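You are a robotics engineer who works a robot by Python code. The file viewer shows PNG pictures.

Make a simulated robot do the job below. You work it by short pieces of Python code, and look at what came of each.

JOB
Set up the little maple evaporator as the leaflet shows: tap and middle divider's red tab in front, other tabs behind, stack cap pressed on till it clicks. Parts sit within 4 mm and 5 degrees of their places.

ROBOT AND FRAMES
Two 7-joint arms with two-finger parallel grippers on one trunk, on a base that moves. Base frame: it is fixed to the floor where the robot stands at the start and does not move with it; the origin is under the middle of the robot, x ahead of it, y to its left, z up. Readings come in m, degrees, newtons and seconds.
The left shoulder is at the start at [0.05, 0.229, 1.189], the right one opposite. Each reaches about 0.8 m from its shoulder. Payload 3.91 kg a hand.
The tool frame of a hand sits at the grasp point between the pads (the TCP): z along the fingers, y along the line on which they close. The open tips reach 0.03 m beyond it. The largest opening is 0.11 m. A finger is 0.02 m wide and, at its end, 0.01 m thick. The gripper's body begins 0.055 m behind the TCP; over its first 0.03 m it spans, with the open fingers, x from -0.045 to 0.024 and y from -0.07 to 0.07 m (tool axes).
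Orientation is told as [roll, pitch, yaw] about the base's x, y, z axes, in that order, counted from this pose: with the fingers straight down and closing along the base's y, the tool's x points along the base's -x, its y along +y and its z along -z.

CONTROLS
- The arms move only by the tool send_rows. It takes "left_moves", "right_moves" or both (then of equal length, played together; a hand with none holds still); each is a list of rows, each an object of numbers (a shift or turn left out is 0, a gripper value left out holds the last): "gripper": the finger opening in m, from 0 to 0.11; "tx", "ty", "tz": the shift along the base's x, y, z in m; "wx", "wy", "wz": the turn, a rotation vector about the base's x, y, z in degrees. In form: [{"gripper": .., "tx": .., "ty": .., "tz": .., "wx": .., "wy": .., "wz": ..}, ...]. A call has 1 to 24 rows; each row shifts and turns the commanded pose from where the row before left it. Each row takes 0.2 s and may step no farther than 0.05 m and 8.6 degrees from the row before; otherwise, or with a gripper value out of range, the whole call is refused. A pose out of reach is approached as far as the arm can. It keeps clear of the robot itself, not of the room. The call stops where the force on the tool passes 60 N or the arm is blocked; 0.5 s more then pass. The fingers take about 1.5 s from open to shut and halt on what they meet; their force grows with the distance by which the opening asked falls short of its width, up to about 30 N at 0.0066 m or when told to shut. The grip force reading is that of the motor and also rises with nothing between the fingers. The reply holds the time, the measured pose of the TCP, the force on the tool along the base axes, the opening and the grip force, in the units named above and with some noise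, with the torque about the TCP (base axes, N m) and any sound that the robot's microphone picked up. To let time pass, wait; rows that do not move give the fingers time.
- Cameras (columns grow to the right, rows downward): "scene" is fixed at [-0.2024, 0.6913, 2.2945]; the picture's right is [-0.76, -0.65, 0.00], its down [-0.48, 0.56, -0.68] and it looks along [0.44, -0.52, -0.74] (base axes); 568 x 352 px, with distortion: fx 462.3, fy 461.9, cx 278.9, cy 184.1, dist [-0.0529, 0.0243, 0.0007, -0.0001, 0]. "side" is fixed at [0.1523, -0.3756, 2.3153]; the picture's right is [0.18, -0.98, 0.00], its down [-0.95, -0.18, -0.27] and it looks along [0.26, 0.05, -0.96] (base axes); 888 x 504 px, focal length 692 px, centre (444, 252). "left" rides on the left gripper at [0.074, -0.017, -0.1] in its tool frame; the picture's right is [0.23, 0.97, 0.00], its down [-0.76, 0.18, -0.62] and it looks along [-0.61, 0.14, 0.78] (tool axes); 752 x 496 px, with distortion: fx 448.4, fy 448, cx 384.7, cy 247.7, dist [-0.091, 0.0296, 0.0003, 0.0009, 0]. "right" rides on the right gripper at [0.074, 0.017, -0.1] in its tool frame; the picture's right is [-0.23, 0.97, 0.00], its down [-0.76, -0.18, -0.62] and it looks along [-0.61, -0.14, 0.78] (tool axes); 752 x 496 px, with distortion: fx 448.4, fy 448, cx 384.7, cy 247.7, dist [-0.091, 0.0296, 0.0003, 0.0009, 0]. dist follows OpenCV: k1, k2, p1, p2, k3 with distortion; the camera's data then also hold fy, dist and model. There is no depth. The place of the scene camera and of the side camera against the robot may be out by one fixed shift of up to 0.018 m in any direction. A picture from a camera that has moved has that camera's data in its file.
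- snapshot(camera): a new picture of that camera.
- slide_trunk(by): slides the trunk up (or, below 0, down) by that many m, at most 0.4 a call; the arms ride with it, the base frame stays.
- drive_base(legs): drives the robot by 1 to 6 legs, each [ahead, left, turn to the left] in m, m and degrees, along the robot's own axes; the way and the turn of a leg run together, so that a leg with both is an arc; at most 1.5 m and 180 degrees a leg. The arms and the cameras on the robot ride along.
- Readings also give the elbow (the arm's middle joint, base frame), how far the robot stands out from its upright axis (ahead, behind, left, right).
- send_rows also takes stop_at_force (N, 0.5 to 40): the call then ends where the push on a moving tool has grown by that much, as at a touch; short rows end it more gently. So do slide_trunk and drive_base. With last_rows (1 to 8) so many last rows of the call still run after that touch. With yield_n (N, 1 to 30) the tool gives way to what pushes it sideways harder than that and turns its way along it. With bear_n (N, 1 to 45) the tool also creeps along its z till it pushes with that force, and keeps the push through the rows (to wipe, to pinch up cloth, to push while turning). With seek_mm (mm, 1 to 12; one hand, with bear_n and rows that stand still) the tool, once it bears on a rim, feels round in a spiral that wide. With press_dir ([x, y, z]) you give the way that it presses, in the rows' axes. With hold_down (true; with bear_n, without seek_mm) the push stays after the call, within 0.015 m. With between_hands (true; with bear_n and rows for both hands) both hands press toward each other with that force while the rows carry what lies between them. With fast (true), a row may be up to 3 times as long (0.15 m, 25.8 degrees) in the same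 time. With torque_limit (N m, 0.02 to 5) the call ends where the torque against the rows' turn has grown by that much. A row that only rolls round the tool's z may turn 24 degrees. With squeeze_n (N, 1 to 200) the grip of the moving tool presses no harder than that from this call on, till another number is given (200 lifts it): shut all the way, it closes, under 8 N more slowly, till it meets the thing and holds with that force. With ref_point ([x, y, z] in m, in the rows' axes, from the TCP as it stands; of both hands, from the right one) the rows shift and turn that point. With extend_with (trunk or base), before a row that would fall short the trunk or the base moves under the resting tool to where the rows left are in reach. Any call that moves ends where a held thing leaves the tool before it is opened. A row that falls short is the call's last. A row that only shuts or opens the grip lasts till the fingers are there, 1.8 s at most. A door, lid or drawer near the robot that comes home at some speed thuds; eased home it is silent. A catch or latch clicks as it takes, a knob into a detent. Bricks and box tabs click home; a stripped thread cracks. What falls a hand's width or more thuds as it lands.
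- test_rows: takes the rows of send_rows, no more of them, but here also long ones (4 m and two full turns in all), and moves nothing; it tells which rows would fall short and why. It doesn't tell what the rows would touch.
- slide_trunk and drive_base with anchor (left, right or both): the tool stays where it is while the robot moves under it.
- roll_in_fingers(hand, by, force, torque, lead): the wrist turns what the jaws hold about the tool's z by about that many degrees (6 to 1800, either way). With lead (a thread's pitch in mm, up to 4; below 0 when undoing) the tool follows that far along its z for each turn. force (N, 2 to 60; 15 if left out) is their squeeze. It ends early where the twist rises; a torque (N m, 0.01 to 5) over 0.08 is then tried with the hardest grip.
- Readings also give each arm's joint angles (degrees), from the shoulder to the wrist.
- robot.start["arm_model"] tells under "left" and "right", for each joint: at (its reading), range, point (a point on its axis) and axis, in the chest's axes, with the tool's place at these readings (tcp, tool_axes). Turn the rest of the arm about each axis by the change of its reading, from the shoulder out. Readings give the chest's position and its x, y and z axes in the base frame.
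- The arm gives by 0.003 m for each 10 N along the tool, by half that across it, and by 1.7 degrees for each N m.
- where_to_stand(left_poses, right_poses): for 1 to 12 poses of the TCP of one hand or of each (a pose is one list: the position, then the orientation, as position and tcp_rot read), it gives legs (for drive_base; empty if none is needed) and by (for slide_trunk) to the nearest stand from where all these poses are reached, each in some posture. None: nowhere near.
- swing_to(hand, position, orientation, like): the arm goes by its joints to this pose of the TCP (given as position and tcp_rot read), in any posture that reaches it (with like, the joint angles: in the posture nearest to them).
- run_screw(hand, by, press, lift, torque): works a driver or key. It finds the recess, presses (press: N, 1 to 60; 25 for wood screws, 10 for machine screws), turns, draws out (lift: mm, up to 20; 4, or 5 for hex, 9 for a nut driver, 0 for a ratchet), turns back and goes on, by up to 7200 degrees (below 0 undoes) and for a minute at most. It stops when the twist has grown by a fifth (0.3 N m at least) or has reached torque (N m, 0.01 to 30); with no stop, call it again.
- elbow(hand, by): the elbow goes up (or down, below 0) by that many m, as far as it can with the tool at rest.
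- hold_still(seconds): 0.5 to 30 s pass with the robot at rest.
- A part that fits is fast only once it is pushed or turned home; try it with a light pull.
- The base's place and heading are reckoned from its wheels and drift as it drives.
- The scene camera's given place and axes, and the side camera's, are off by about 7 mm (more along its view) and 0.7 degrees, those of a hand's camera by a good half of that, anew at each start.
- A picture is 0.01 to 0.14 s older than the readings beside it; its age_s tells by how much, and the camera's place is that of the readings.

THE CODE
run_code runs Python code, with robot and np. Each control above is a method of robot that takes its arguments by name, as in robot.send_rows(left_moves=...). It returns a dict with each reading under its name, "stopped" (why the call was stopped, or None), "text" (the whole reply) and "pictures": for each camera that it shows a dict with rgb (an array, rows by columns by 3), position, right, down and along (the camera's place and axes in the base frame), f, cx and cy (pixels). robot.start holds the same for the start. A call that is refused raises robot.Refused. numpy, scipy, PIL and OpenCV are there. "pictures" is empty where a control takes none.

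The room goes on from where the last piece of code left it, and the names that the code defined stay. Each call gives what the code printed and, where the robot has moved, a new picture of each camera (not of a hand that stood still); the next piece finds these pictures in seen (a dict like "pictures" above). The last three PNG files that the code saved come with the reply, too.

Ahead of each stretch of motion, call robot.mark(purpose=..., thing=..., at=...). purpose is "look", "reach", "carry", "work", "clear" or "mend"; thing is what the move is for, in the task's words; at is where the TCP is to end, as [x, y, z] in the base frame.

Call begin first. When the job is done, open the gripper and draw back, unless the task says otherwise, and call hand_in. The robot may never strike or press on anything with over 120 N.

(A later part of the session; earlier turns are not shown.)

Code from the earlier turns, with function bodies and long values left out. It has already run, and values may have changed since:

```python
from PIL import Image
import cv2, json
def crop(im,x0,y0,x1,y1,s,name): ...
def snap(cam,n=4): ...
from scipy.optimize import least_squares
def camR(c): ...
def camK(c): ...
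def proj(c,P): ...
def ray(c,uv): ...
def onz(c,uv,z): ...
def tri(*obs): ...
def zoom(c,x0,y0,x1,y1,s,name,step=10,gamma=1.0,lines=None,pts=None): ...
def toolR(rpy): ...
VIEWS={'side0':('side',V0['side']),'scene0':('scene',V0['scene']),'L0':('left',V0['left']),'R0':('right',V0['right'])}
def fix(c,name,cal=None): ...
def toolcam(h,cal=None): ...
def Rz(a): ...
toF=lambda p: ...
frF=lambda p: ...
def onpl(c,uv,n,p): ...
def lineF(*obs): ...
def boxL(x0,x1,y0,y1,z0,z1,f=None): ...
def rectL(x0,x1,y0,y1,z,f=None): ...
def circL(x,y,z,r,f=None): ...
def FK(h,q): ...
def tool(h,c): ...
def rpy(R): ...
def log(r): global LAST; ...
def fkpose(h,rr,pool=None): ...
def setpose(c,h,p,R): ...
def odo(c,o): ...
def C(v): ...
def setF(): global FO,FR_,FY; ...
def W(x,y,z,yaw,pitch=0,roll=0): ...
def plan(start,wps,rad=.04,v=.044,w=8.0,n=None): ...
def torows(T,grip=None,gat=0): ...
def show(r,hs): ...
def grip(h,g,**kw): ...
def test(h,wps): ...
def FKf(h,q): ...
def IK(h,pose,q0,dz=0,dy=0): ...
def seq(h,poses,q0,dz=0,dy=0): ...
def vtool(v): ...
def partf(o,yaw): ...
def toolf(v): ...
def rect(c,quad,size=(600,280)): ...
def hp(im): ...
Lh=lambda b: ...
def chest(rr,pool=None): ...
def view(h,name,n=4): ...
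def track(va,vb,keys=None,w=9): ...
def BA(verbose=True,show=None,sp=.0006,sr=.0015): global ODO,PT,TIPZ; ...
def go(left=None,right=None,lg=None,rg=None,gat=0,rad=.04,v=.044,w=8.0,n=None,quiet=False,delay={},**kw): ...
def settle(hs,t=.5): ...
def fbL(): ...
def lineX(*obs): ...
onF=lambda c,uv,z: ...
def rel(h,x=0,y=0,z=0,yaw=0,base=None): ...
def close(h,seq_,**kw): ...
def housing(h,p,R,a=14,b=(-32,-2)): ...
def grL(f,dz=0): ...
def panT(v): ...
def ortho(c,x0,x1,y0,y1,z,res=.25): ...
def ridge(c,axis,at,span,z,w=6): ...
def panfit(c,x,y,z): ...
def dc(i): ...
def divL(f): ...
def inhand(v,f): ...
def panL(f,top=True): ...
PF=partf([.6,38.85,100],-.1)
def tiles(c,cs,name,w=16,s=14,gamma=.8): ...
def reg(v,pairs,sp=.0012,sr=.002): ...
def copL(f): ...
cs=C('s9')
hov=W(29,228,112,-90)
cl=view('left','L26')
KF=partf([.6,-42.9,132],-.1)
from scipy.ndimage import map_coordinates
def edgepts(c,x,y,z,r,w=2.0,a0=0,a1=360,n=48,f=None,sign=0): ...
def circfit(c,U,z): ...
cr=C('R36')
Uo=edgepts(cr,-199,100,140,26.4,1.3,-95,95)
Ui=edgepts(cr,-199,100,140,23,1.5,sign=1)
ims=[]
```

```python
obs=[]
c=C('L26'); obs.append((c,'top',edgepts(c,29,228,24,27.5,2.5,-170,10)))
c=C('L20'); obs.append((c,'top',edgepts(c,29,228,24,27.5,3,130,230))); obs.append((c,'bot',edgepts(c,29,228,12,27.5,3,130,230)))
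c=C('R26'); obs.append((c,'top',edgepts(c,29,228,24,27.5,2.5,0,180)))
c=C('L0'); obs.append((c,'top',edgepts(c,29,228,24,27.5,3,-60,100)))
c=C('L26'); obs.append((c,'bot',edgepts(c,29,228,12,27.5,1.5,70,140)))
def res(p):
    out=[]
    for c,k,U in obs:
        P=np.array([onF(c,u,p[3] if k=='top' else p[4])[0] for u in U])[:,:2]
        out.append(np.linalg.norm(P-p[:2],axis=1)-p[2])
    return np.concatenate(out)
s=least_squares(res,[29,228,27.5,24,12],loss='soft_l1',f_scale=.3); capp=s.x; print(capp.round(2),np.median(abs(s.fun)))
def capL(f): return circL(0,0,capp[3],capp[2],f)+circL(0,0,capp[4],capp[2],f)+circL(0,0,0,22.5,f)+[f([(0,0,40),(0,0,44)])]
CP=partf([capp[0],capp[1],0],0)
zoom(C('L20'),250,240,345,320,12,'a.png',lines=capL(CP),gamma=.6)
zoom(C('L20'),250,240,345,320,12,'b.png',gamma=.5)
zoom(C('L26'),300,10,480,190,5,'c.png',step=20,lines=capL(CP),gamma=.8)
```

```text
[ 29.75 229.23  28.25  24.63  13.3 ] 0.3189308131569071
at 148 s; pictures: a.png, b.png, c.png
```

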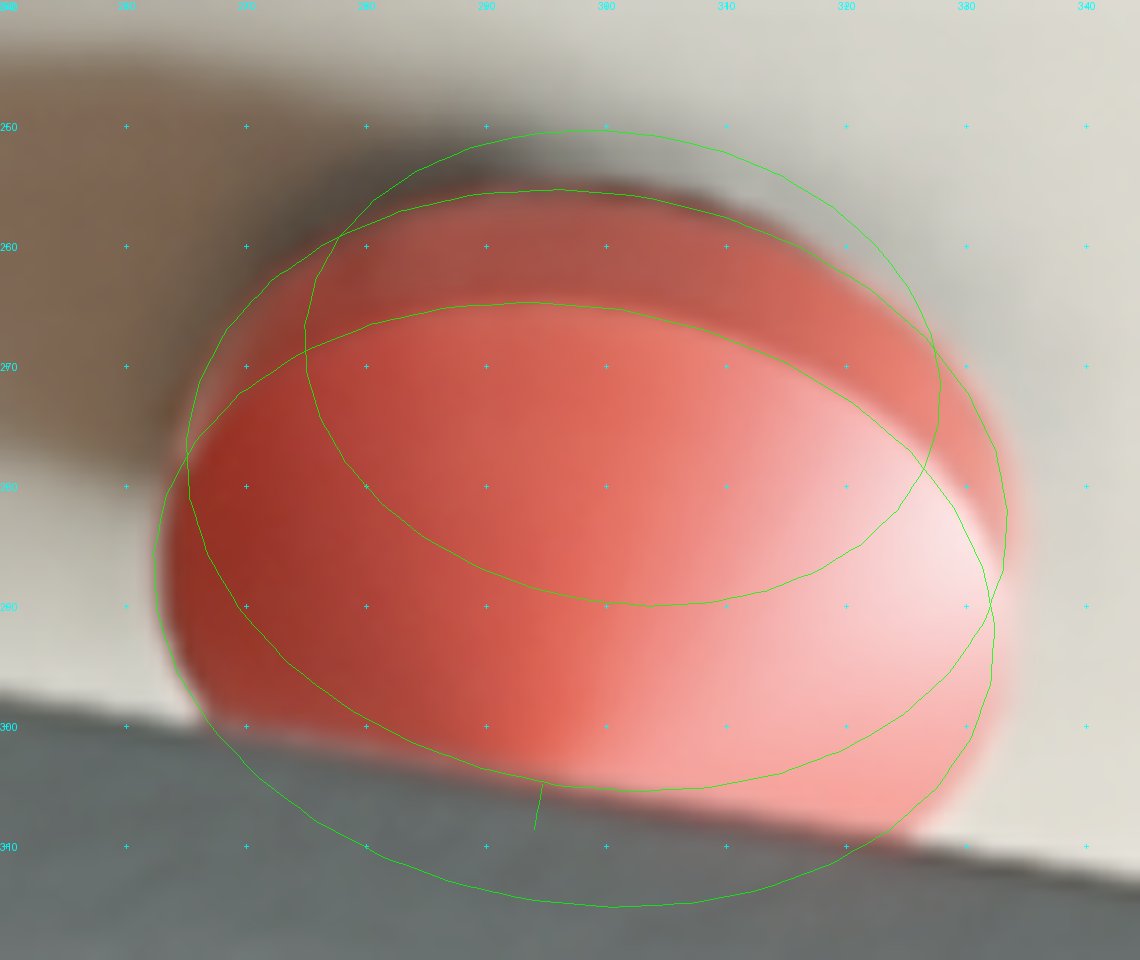

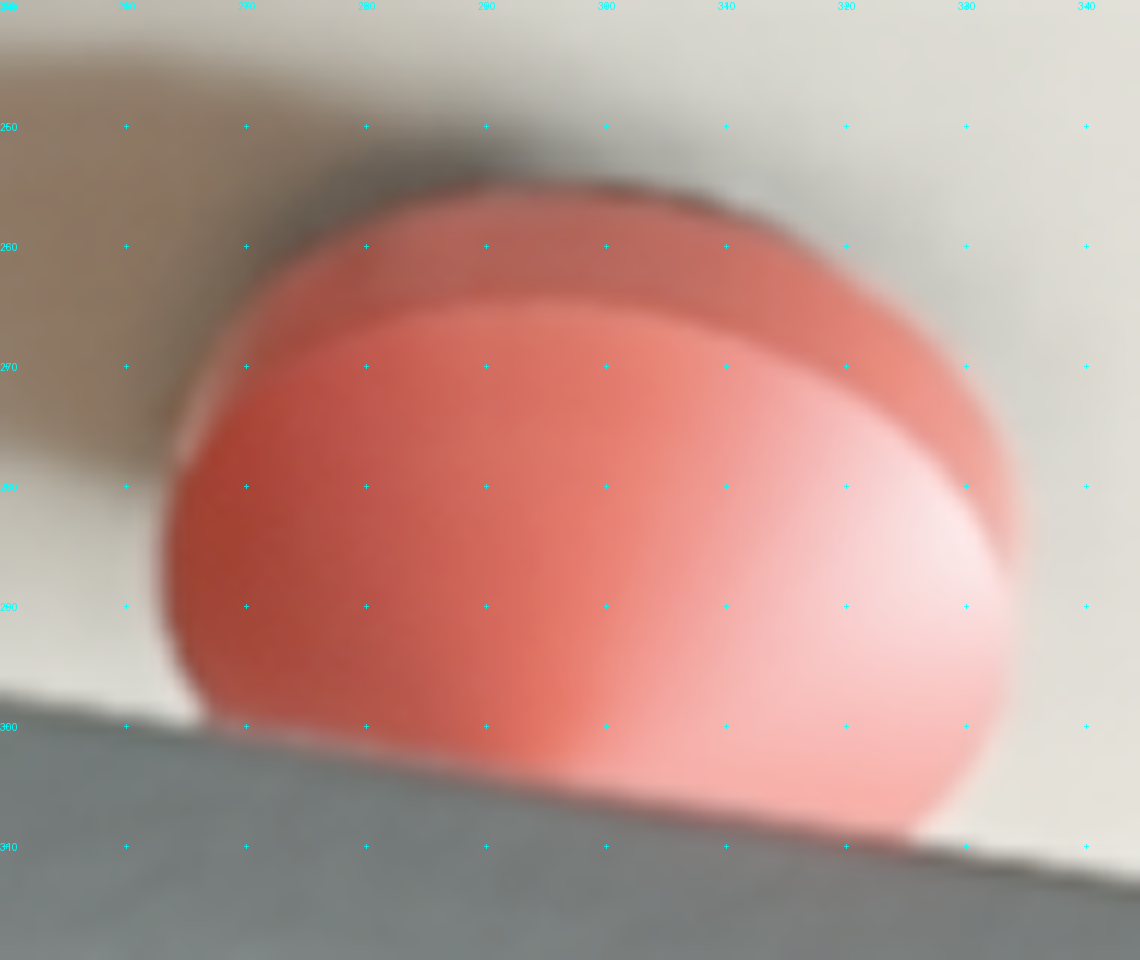

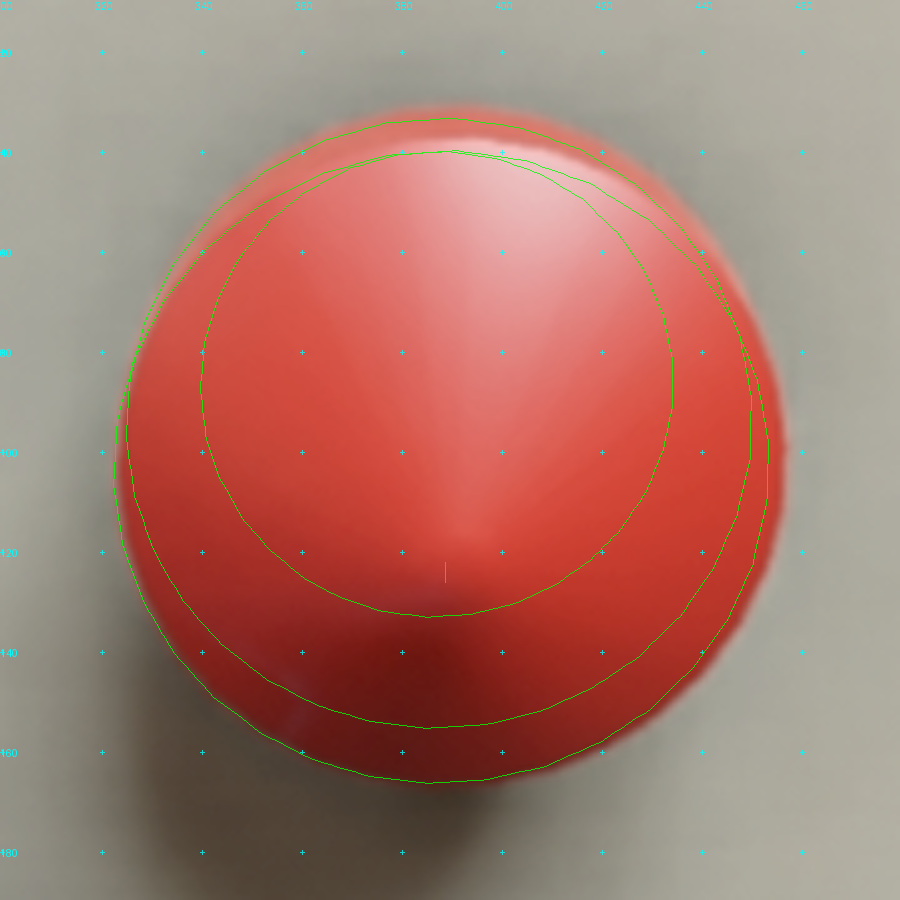

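```python
c=C('L26'); U=np.r_[edgepts(c,30.6,229.7,24.5,28.6,1.2,-175,15),edgepts(c,30.6,229.7,24.5,28.6,.9,60,110,12)]
cf=circfit(c,U,24.5); tl=toF(vtool('L26')[0]); tr=toF(vtool('R36')[0]); print(cf,tl,tr)
dl=cf[:2]-tl[:2]; dr=np.array([-199.6,99.8])-tr[:2]
go(left=[rel('left',dl[0],dl[1],-30),rel('left',dl[0],dl[1],36-tl[2])],right=[rel('right',dr[0],dr[1],-15),rel('right',dr[0],dr[1],135-tr[2])],v=.016,rad=.01,quiet=True)
settle(['left','right'])
cl=view('left','L27'); cr=view('right','R37')
Uo=edgepts(cr,-199.6,99.8,140,26.2,1.5,-95,95); Ui=edgepts(cr,-199.6,99.8,140,23,1.8,sign=1)
for z in(138,140,142): print('stack',z,circfit(cr,Uo,z),circfit(cr,Ui,z))
print(toF(vtool('R37')[0]))
U=edgepts(cl,cf[0],cf[1],24.5,28.6,2,-150,-20)
for z in(22,24.5,27): print('cap',z,circfit(cl,U,z))
print(toF(vtool('L27')[0]))
capp[2]=cf[2]
zoom(cr,200,0,600,380,3,'a.png',step=50,lines=circL(-199.6,99.8,140,26.2)+circL(-199.6,99.8,140,23.1)+circL(-199.6,99.8,0,26.2),gamma=.8)
zoom(cl,220,60,580,320,4,'b.png',step=20,gamma=.8,lines=capL(partf([cf[0],cf[1],0],0)))
```

```text
[ 30.55 229.69  28.82   0.05] [ 27.0728 228.2362 110.1067] [-198.6381  100.5979  185.7001]
left F [ 30.9 229.4  37.6] cmd [ 32.5 229.5  37.9] fk [ 31.6 229.   37. ] rot [0.1, 0.2, -95.0] [  0.   0. -95.] 
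  force [-0.2, -0.1, 0.3] M [0.0, 0.0, 0.01] gap 0.0794 0.1 
  q [80.2, 27.8, -88.7, 58.2, 84.1, -82.7, -60.7] elbow [0.4841, 0.2457, 1.1373]
right F [-199.5   99.9  135.9] cmd [-201.1   99.4  134.3] fk [-199.8  100.2  134.7] rot [-0.2, -0.1, -5.2] [ 0.  0. -5.] 
  force [0.5, -0.1, 0.1] M [-0.03, 0.01, 0.02] gap 0.0737 0.1 
  q [95.1, -1.5, -93.2, 92.1, -85.1, 86.6, -85.2] elbow [0.4749, -0.316, 1.2112]
t 150.6 trunk [-0.406, 0.097] stopped None ['left_mean force: [0.28, 0.44, 0.14]', 'right_mean force: [-0.04, 0.21, 0.14]', 'stops so far: 1']
L27 read [ 30.9 229.4  37.6] cam [ 30.7 228.   37.6] fk [ 31.6 229.   37. ] rpy [  0.1   0.2 -95. ] [  0.02   0.19 -94.97] [  0.07   0.22 -95.  ]
R37 read [-199.5   99.9  135.9] cam [-201.    99.6  134.9] fk [-199.8  100.2  134.7] rpy [-0.2 -0.1 -5.2] [-0.08 -0.06 -5.18] [-0.1  -0.09 -5.1 ]
stack 138 [-196.77   99.44   27.17    0.04] [-196.93   99.5    23.93    0.04]
stack 140 [-198.32   99.82   26.61    0.04] [-198.49   99.88   23.43    0.04]
stack 142 [-199.88  100.2    26.04    0.03] [-200.04  100.26   22.93    0.04]
[-199.995    99.9785  135.177 ]
cap 22 [ 31.42 227.36  29.6    0.04]
cap 24.5 [ 31.05 228.88  28.97   0.04]
cap 27 [ 30.68 230.4   28.34   0.04]
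[ 31.2307 228.8762  37.3825]
at 151 s; pictures: scene, right, left, side, a.png, b.png
```

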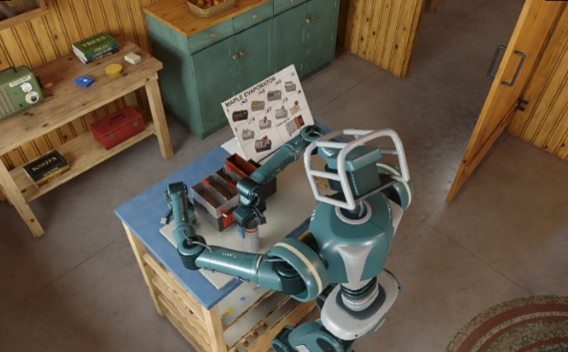

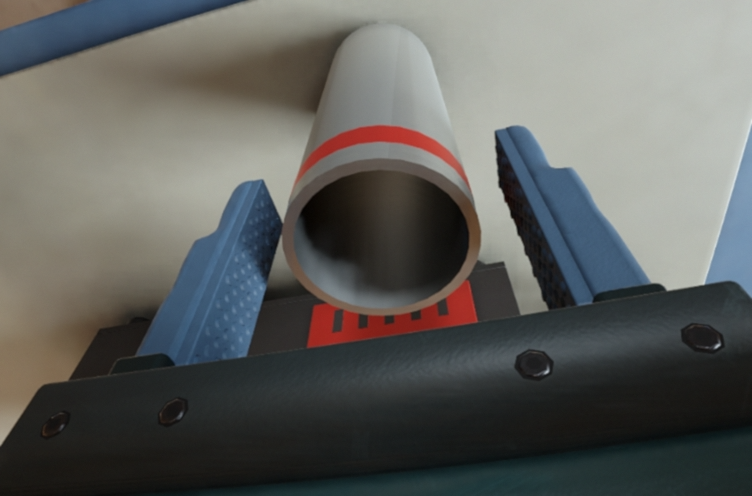

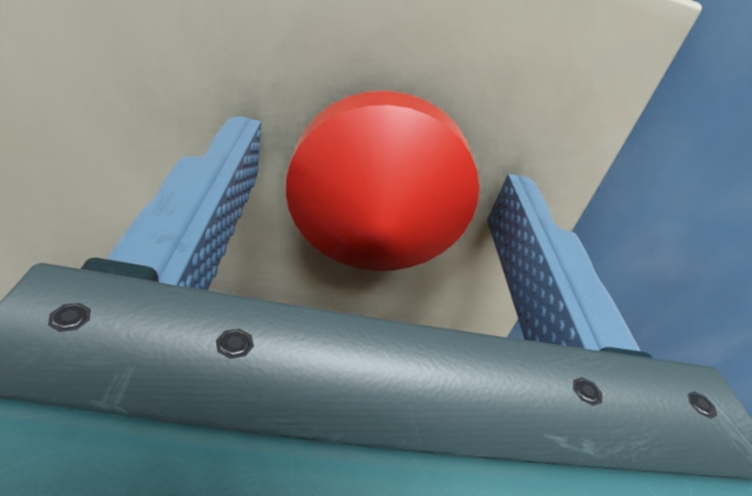

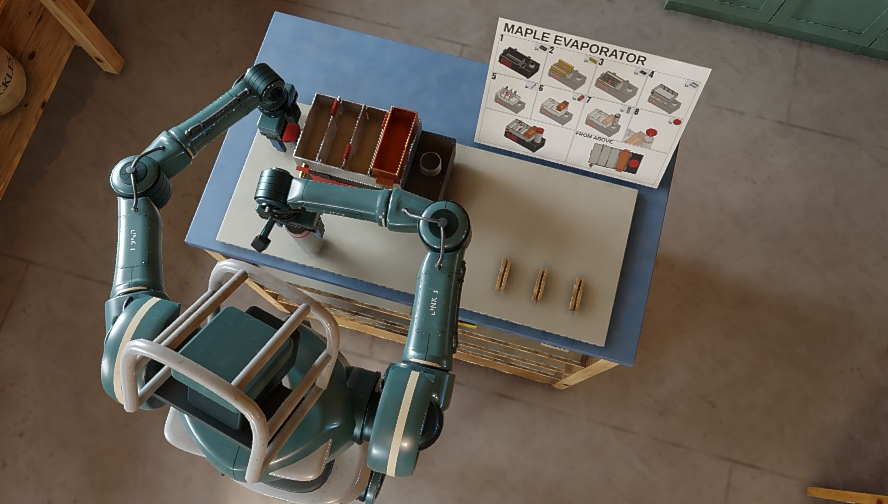

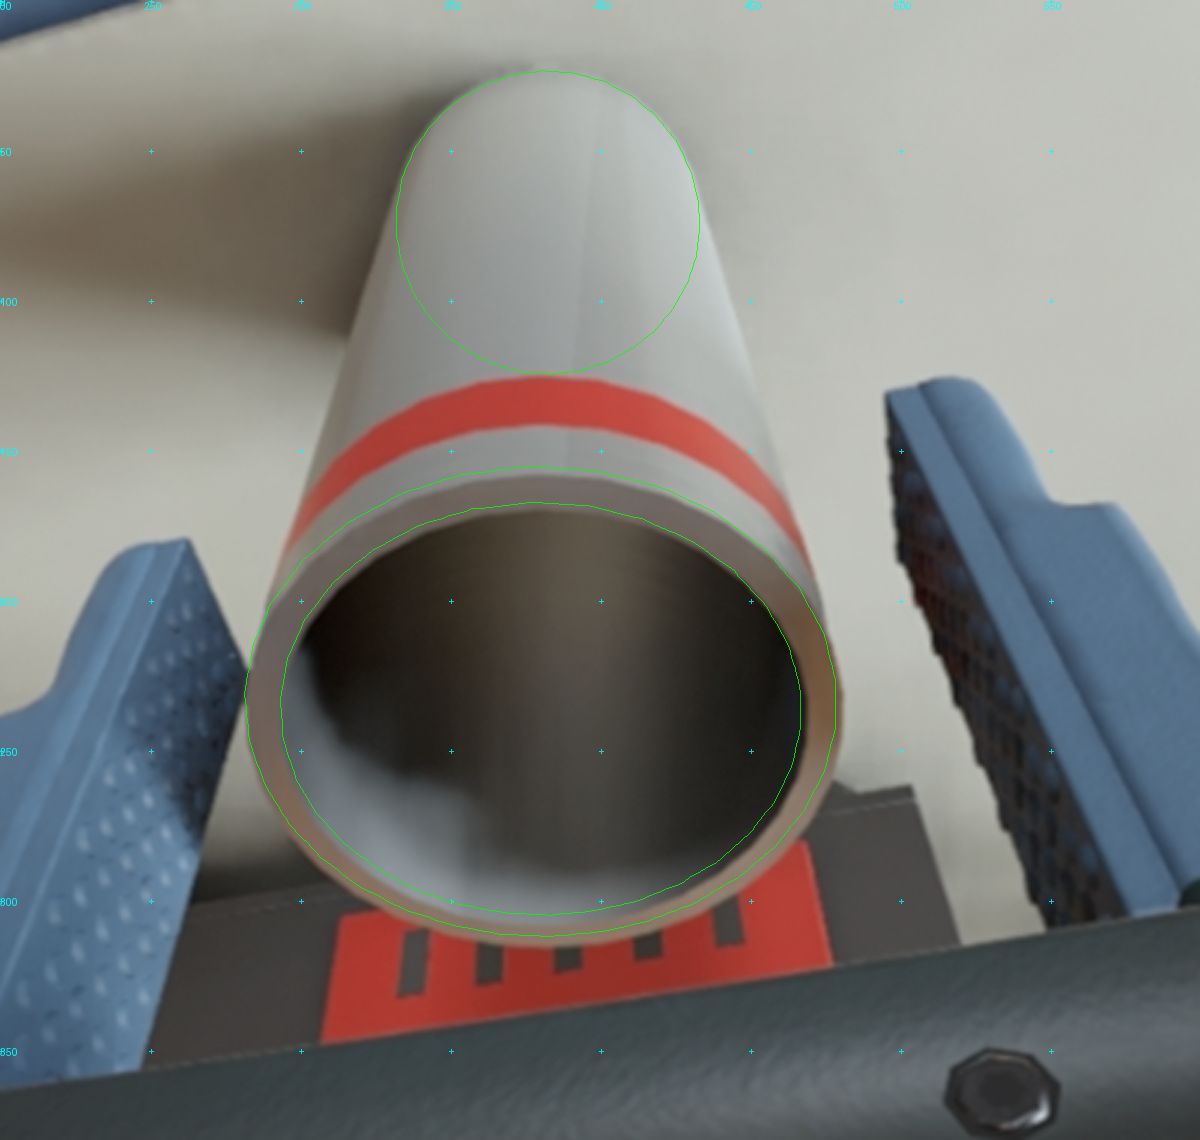

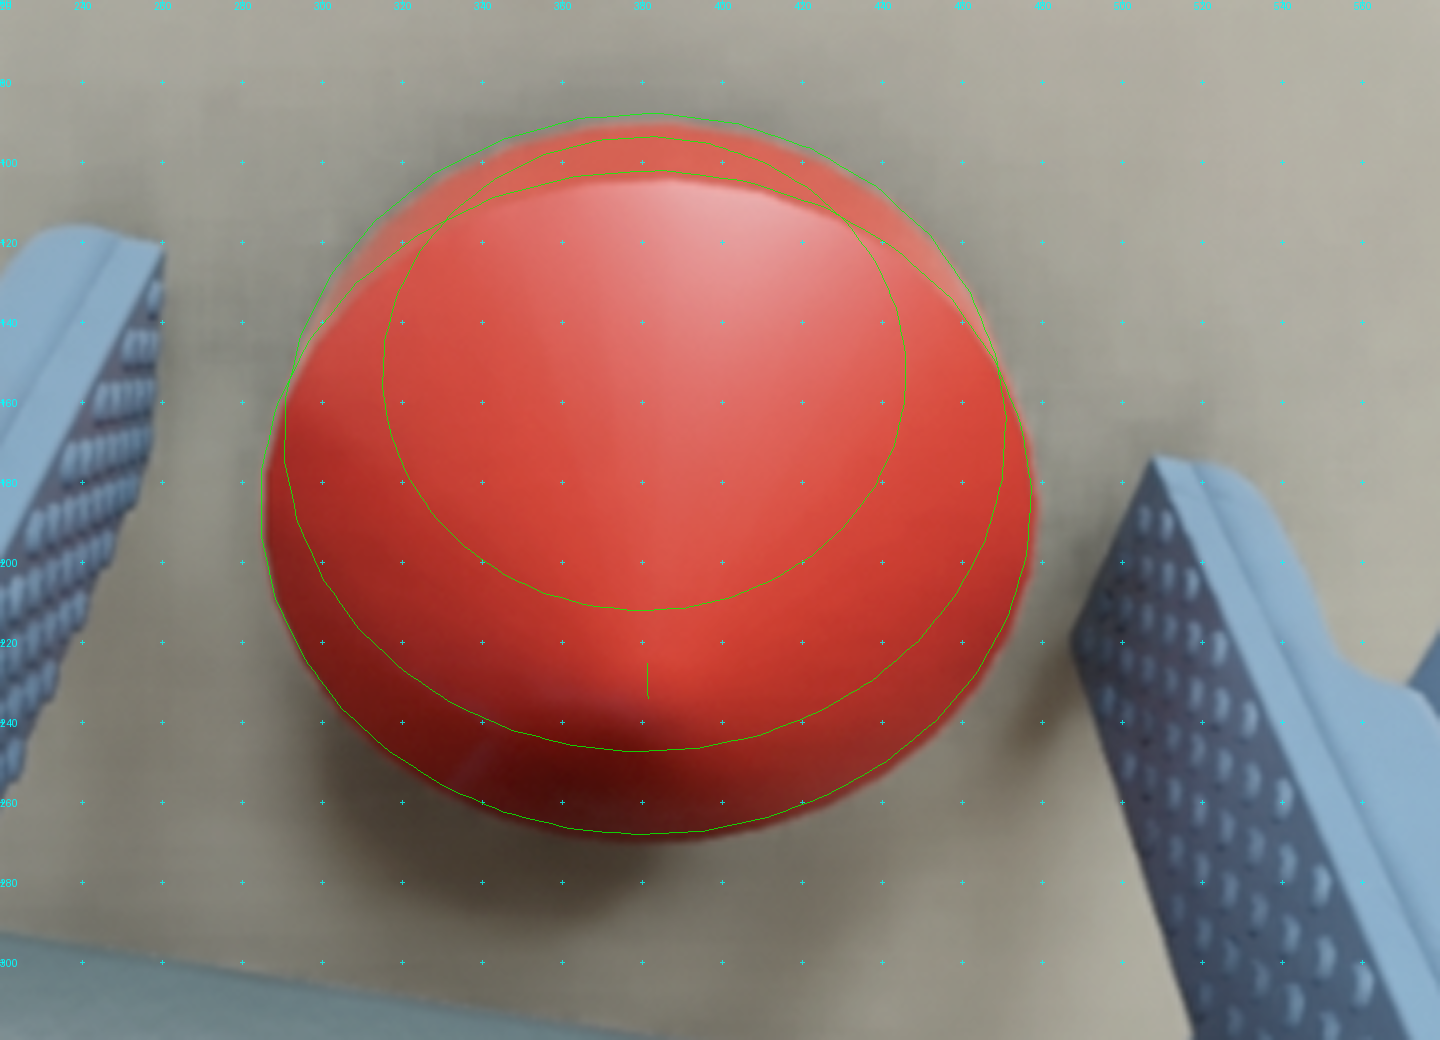

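```python
r=robot.send_rows(left_moves=[{'gripper':g} for g in(.063,.059,.055,.047)]+[{},{}],right_moves=[{'gripper':g} for g in(.058,.054,.050,.042)]+[{},{}]); log(r); show(r,['left','right'])
cl=view('left','L28'); cr=view('right','R38')
Uo=edgepts(cr,-199.9,100.2,142,26,1.5,-70,70); Ui=edgepts(cr,-199.9,100.2,142,23,1.8,sign=1)
sf=circfit(cr,Ui,142); print('stack',circfit(cr,Uo,142),sf,toF(vtool('R38')[0]))
U=edgepts(cl,31,229.4,25.3,28.75,2,-150,-30); cf=circfit(cl,U,25.3); print('cap',cf,toF(vtool('L28')[0]))
def stL(f): return circL(0,0,142,26,f)+circL(0,0,142,22.9,f)+circL(0,0,1.5,26,f)
capp[2:]=28.75,25.3,13.8
SF=partf([sf[0],sf[1],0],0); CP=partf([cf[0],cf[1],0],0)
zoom(cr,200,0,600,380,3,'a.png',step=50,lines=stL(SF),gamma=.8)
zoom(cl,220,60,580,320,3,'b.png',step=20,gamma=.8,lines=capL(CP))
IHS=inhand('R38',SF); IHK=inhand('L28',CP)
```

```text
left F [ 30.9 229.5  37.6] cmd [ 32.5 229.5  37.9] fk [ 32.1 229.   37.9] rot [0.1, 0.2, -95.0] [  0.   0. -95.] 
  force [0.4, -0.6, 0.5] M [-0.01, 0.01, -0.05] gap 0.0564 27.0 
  q [80.3, 27.8, -88.7, 58.2, 84.1, -82.7, -60.6] elbow [0.4841, 0.2457, 1.1373]
right F [-199.4   99.9  136. ] cmd [-201.1   99.4  134.3] fk [-199.2  100.2  134.7] rot [-0.2, -0.1, -5.2] [ 0.  0. -5.] 
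  force [-0.6, 0.6, 0.7] M [0.02, 0.02, 0.01] gap 0.052 28.8 
  q [95.1, -1.5, -93.2, 92.0, -85.1, 86.6, -85.2] elbow [0.4749, -0.316, 1.2112]
t 152.4 trunk [-0.406, 0.097] stopped None ['left_mean force: [0.14, 0.02, -0.27]', 'right_mean force: [-0.03, -0.02, -0.04]', "left joints allow a turn about the tool's z of: [110.0, -230.0]", "right joints allow a turn about the tool's z of: [260.0, -80.0]", 'stops so far: 1']
L28 read [ 30.9 229.5  37.6] cam [ 30.8 228.   37.6] fk [ 32.1 229.   37.9] rpy [  0.1   0.2 -95. ] [  0.03   0.2  -94.96] [  0.17   0.22 -94.9 ]
R38 read [-199.4   99.9  136. ] cam [-200.9   99.7  135. ] fk [-199.2  100.2  134.7] rpy [-0.2 -0.1 -5.2] [-0.09 -0.05 -5.19] [-0.09 -0.1  -5.2 ]
stack [-199.88   99.98   26.15    0.04] [-199.83   99.98   22.96    0.05] [-199.6823  100.0219  135.2564]
cap [ 31.56 229.43  29.08   0.05] [ 31.4773 228.907   37.6994]
at 152 s; pictures: scene, right, left, side, a.png, b.png
```

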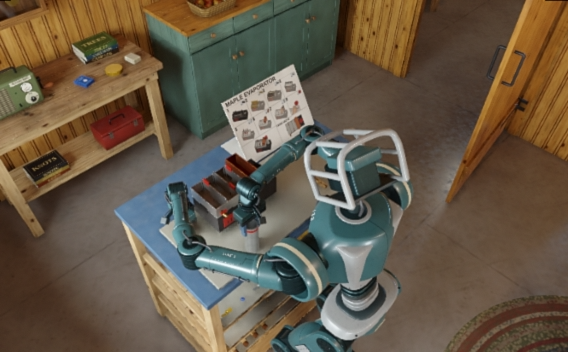

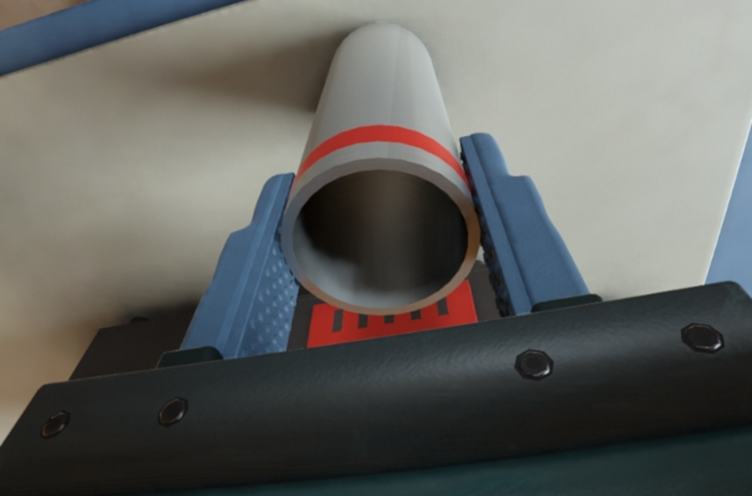

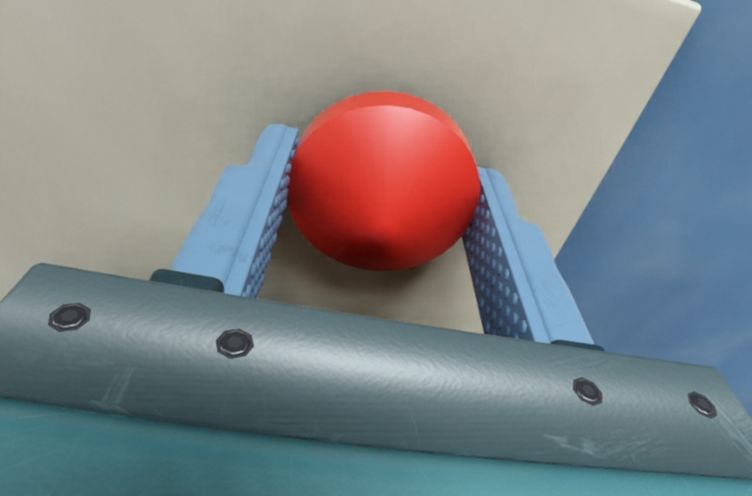

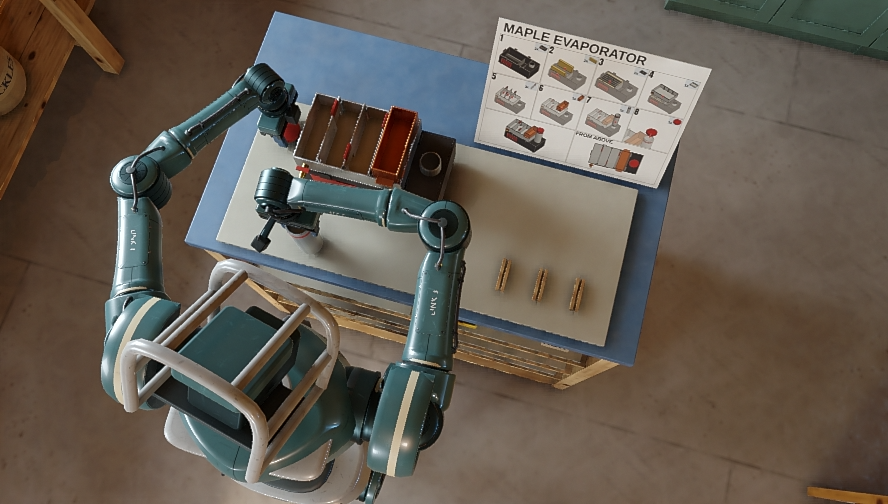

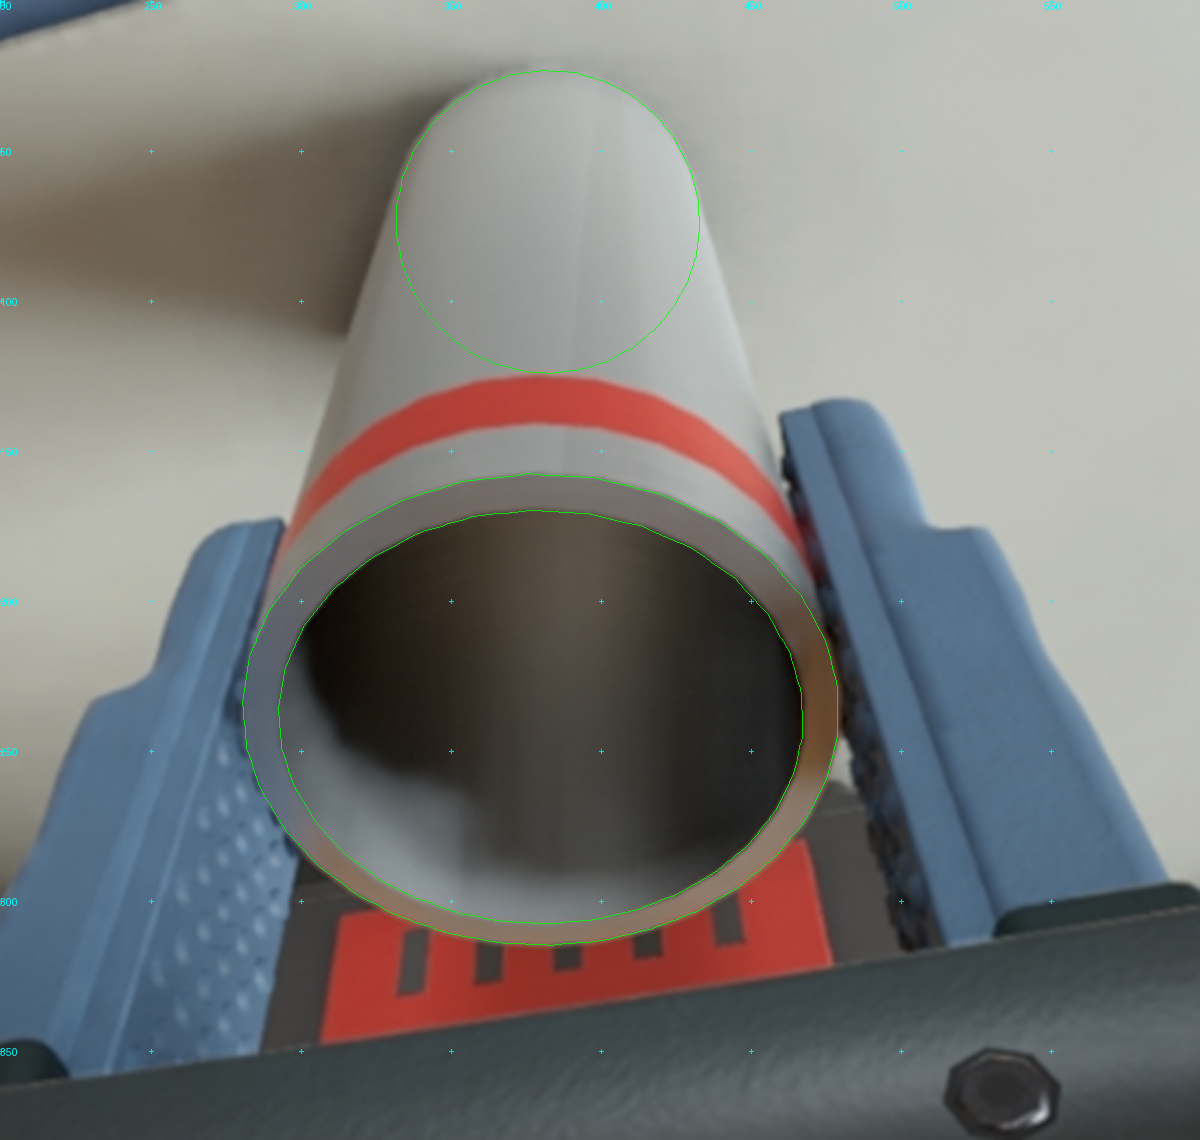

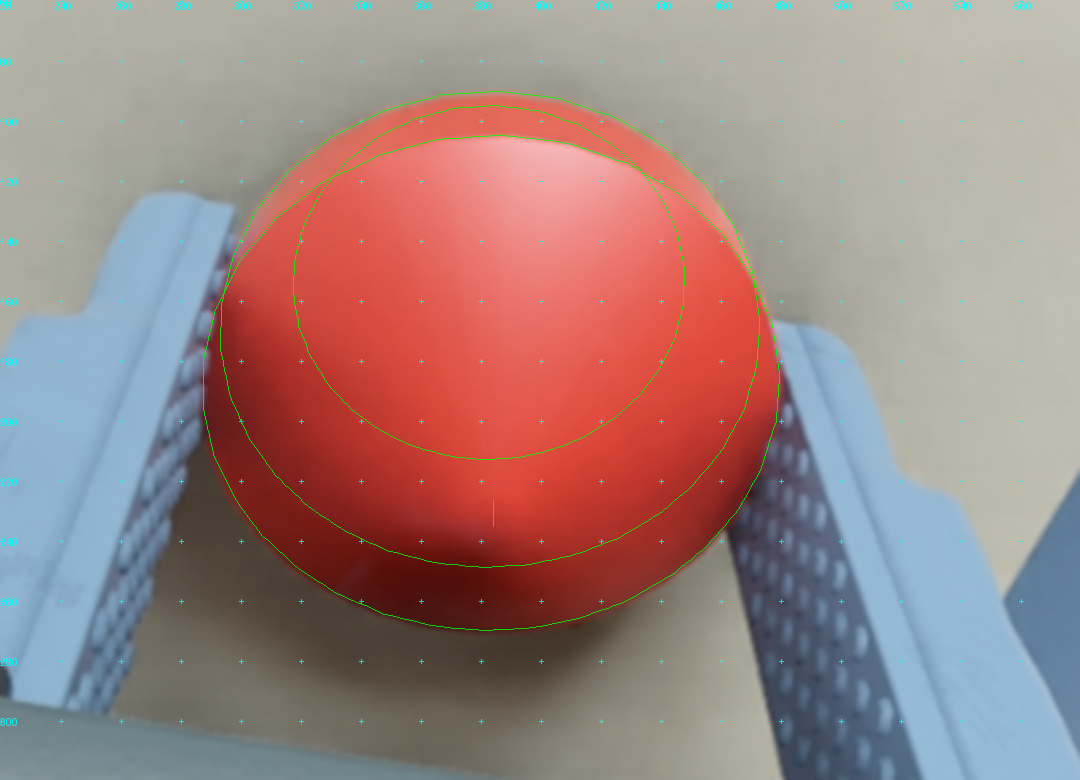

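```python
robot.mark(purpose='carry',thing='stack',at=list(W(0.5,-115,235,0)[:3]))
wr=[rel('right',0,0,55),W(-178,-122,282,0),W(-40,-117,286,0),W(0,-115,286,0),W(0,-115,272,0)]
wl=[rel('left',0,0,215),W(10,150,288,-90)]
go(left=wl,right=wr,rad=.05,v=.036,quiet=True)
settle(['left','right'])
cr=view('right','R39'); cl=view('left','L29')
print(toF(IHS('R39')([(0,0,1.5),(0,0,142)])).round(1))
colL=lambda x=.7,y=-114.7: circL(x,y,128,18.5)+circL(x,y,128,20.5)+circL(x,y,101,22.4)
zoom(cr,200,0,600,250,3,'a.png',step=50,lines=stL(IHS('R39'))+colL()+panL(PF)[:2]+fbL()+copL(KF)[1:2],gamma=.6)
zoom(cr,320,0,450,80,10,'b.png',step=10,gamma=.6,lines=stL(IHS('R39'))[2:]+colL()[2:])
VIEWS['s11']=('side',snap('side',8))
zoom(C('s11'),400,120,460,190,14,'c.png',step=20,lines=stL(IHS('R39'))+colL(),gamma=.7)
```

```text
left F [  8.6 149.  287.4] cmd [ 10. 150. 288.] fk [ 10.4 149.8 288.6] rot [0.1, 0.2, -95.0] [  0.   0. -95.] 
  force [-0.7, 0.5, -0.1] M [-0.02, -0.03, 0.01] gap 0.0564 27.5 
  q [103.6, 19.1, -82.0, 57.6, 94.2, -107.3, -51.3] elbow [0.4899, 0.2003, 1.2613]
right F [  -0.8 -114.9  273.1] cmd [   0. -115.  272.] fk [  -0.1 -113.3  272.6] rot [-0.2, -0.1, -5.2] [ 0.  0. -5.] 
  force [1.1, -0.7, -1.9] M [-0.01, 0.0, 0.01] gap 0.052 29.3 
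  q [105.2, 19.7, -87.9, 64.2, -80.2, 102.7, -132.6] elbow [0.4472, -0.4252, 1.2623]
t 156.3 trunk [-0.406, 0.097] stopped None ['left_mean force: [0.18, 0.22, -0.65]', 'right_mean force: [-0.41, 0.07, -1.33]', 'stops so far: 1']
R39 read [  -0.8 -114.9  273.1] cam [  -0.6 -114.3  271.6] fk [  -0.1 -113.3  272.6] rpy [-0.2 -0.1 -5.2] [-0.03 -0.12 -5.24] [-0.13 -0.06 -5.18]
L29 read [  8.6 149.  287.4] cam [  9.2 147.8 289.2] fk [ 10.4 149.8 288.6] rpy [  0.1   0.2 -95. ] [  0.02   0.08 -94.88] [  0.16   0.19 -94.92]
[[  -0.5 -114.   138.7]
 [  -0.5 -114.   279.2]]
at 156 s; pictures: scene, right, left, side, a.png, b.png, c.png
```

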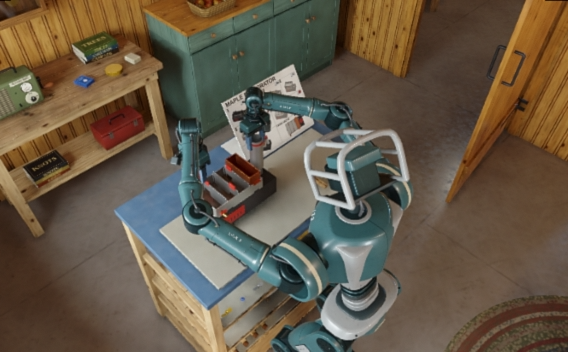

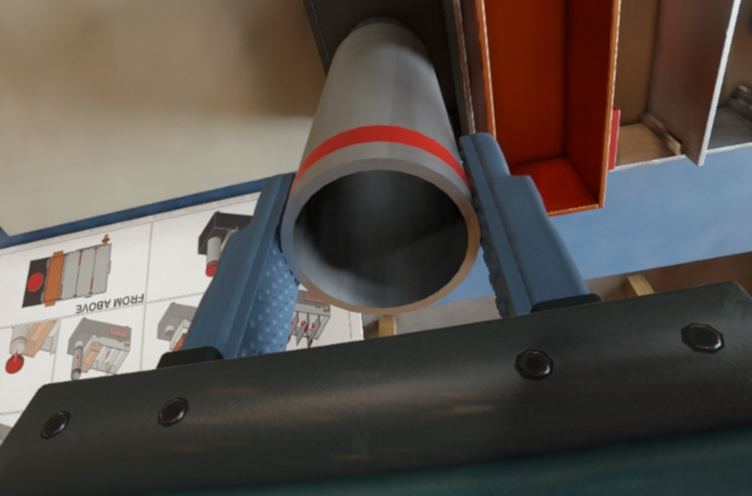

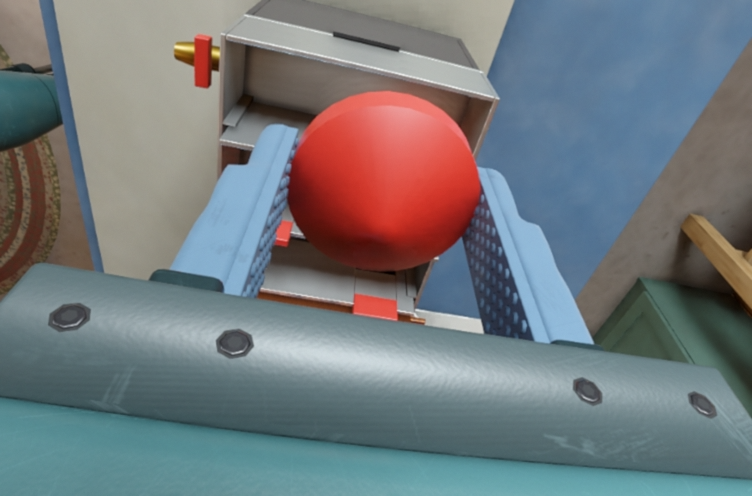

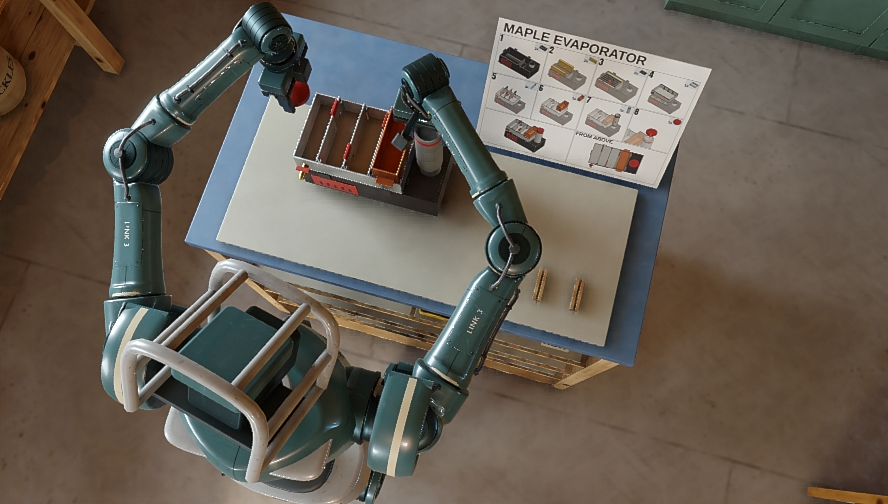

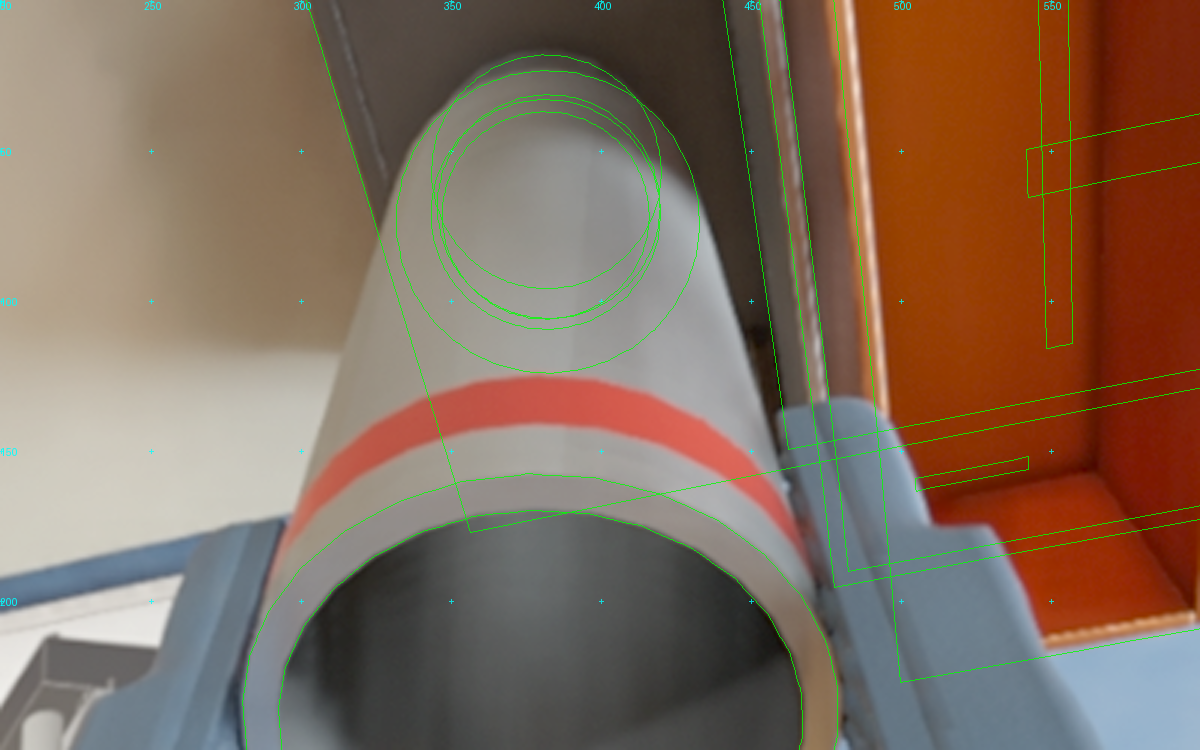

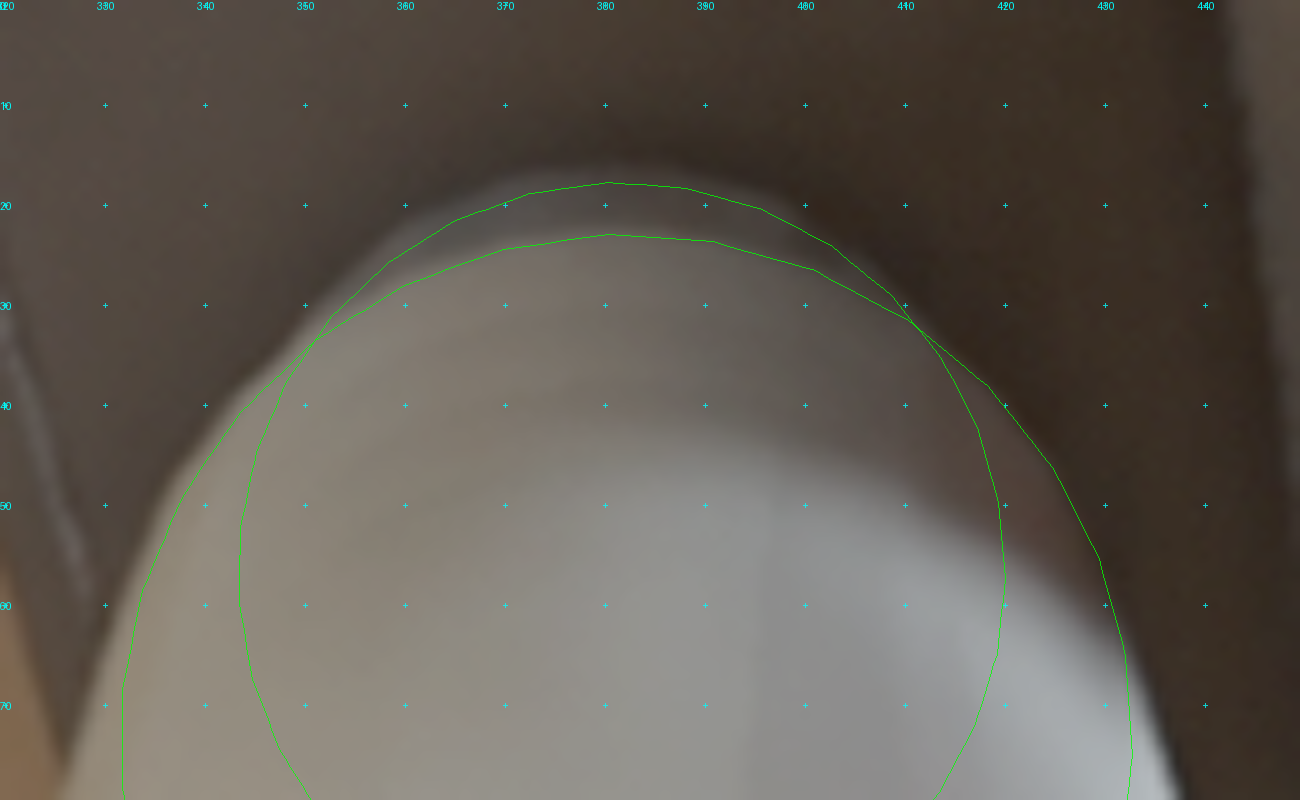

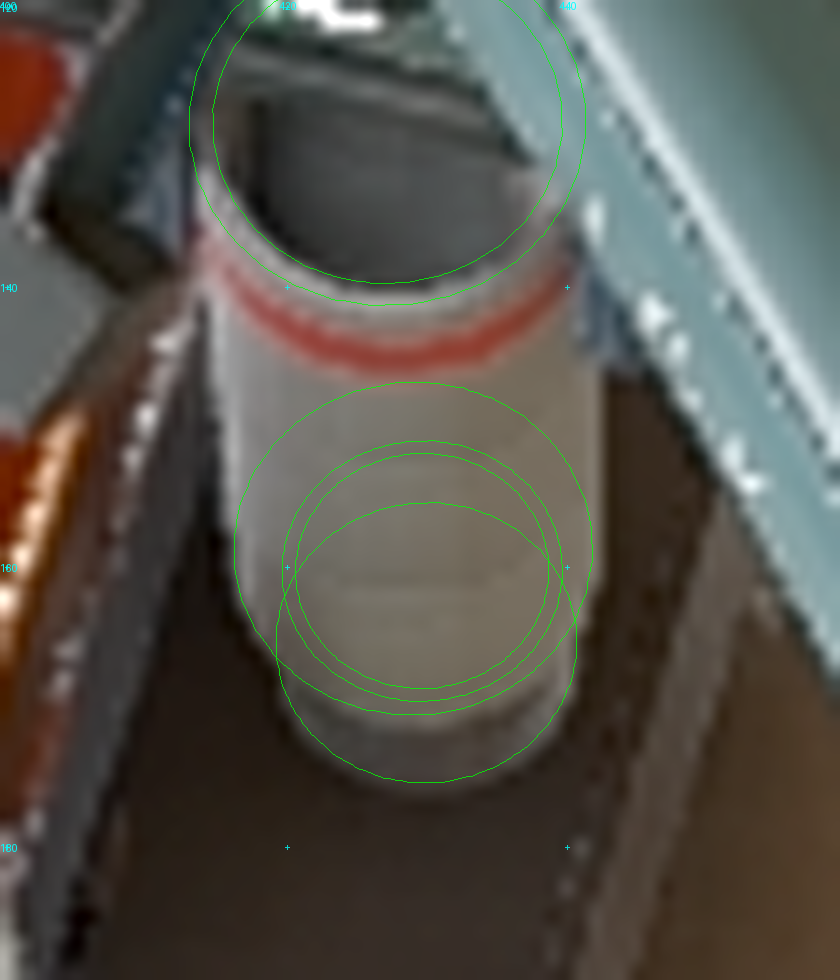

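```python
r=go(right=[rel('right',.7,-.6,-6),rel('right',.7,-.6,-42)],v=.005,rad=.001,stop_at_force=5)
cr=view('right','R40')
print(toF(IHS('R40')([(0,0,1.5),(0,0,142)])).round(1))
zoom(cr,200,0,600,330,3,'a.png',step=50,lines=stL(IHS('R40')),gamma=.6)
```

```text
right F [   0.  -115.8  234.4] cmd [   0.8 -115.7  234.4] fk [   1.5 -115.6  234.4] rot [0.2, 0.0, -5.2] [ 0.2  0.  -5.2] 
  force [-1.2, 1.3, 0.6] M [0.08, 0.05, 0.04] gap 0.052 29.1 
  q [101.6, 21.4, -88.9, 67.3, -81.9, 99.0, -131.7] elbow [0.4515, -0.4354, 1.246]
t 159.2 trunk [-0.405, 0.098] stopped stopped in row 11 (right hand): the force on the tool changed by as much as was asked; the commanded pose now lies on the row's line, as far along as the tool got ["right joints allow a turn about the tool's z of: [310.0, -40.0]", 'stops so far: 1', "stopped in row 11 (right hand): the force on the tool changed by as much as was asked; the commanded pose now lies on the row's line, as far along as the tool got"]
R40 read [   0.  -115.8  234.4] cam [   0.2 -116.9  234.8] fk [   1.5 -115.6  234.4] rpy [ 0.2  0.  -5.2] [ 0.06 -0.02 -5.19] [ 0.12  0.05 -5.26]
[[   0.5 -115.3  100.8]
 [   0.7 -116.   241.3]]
at 159 s; pictures: scene, right, side, a.png
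```

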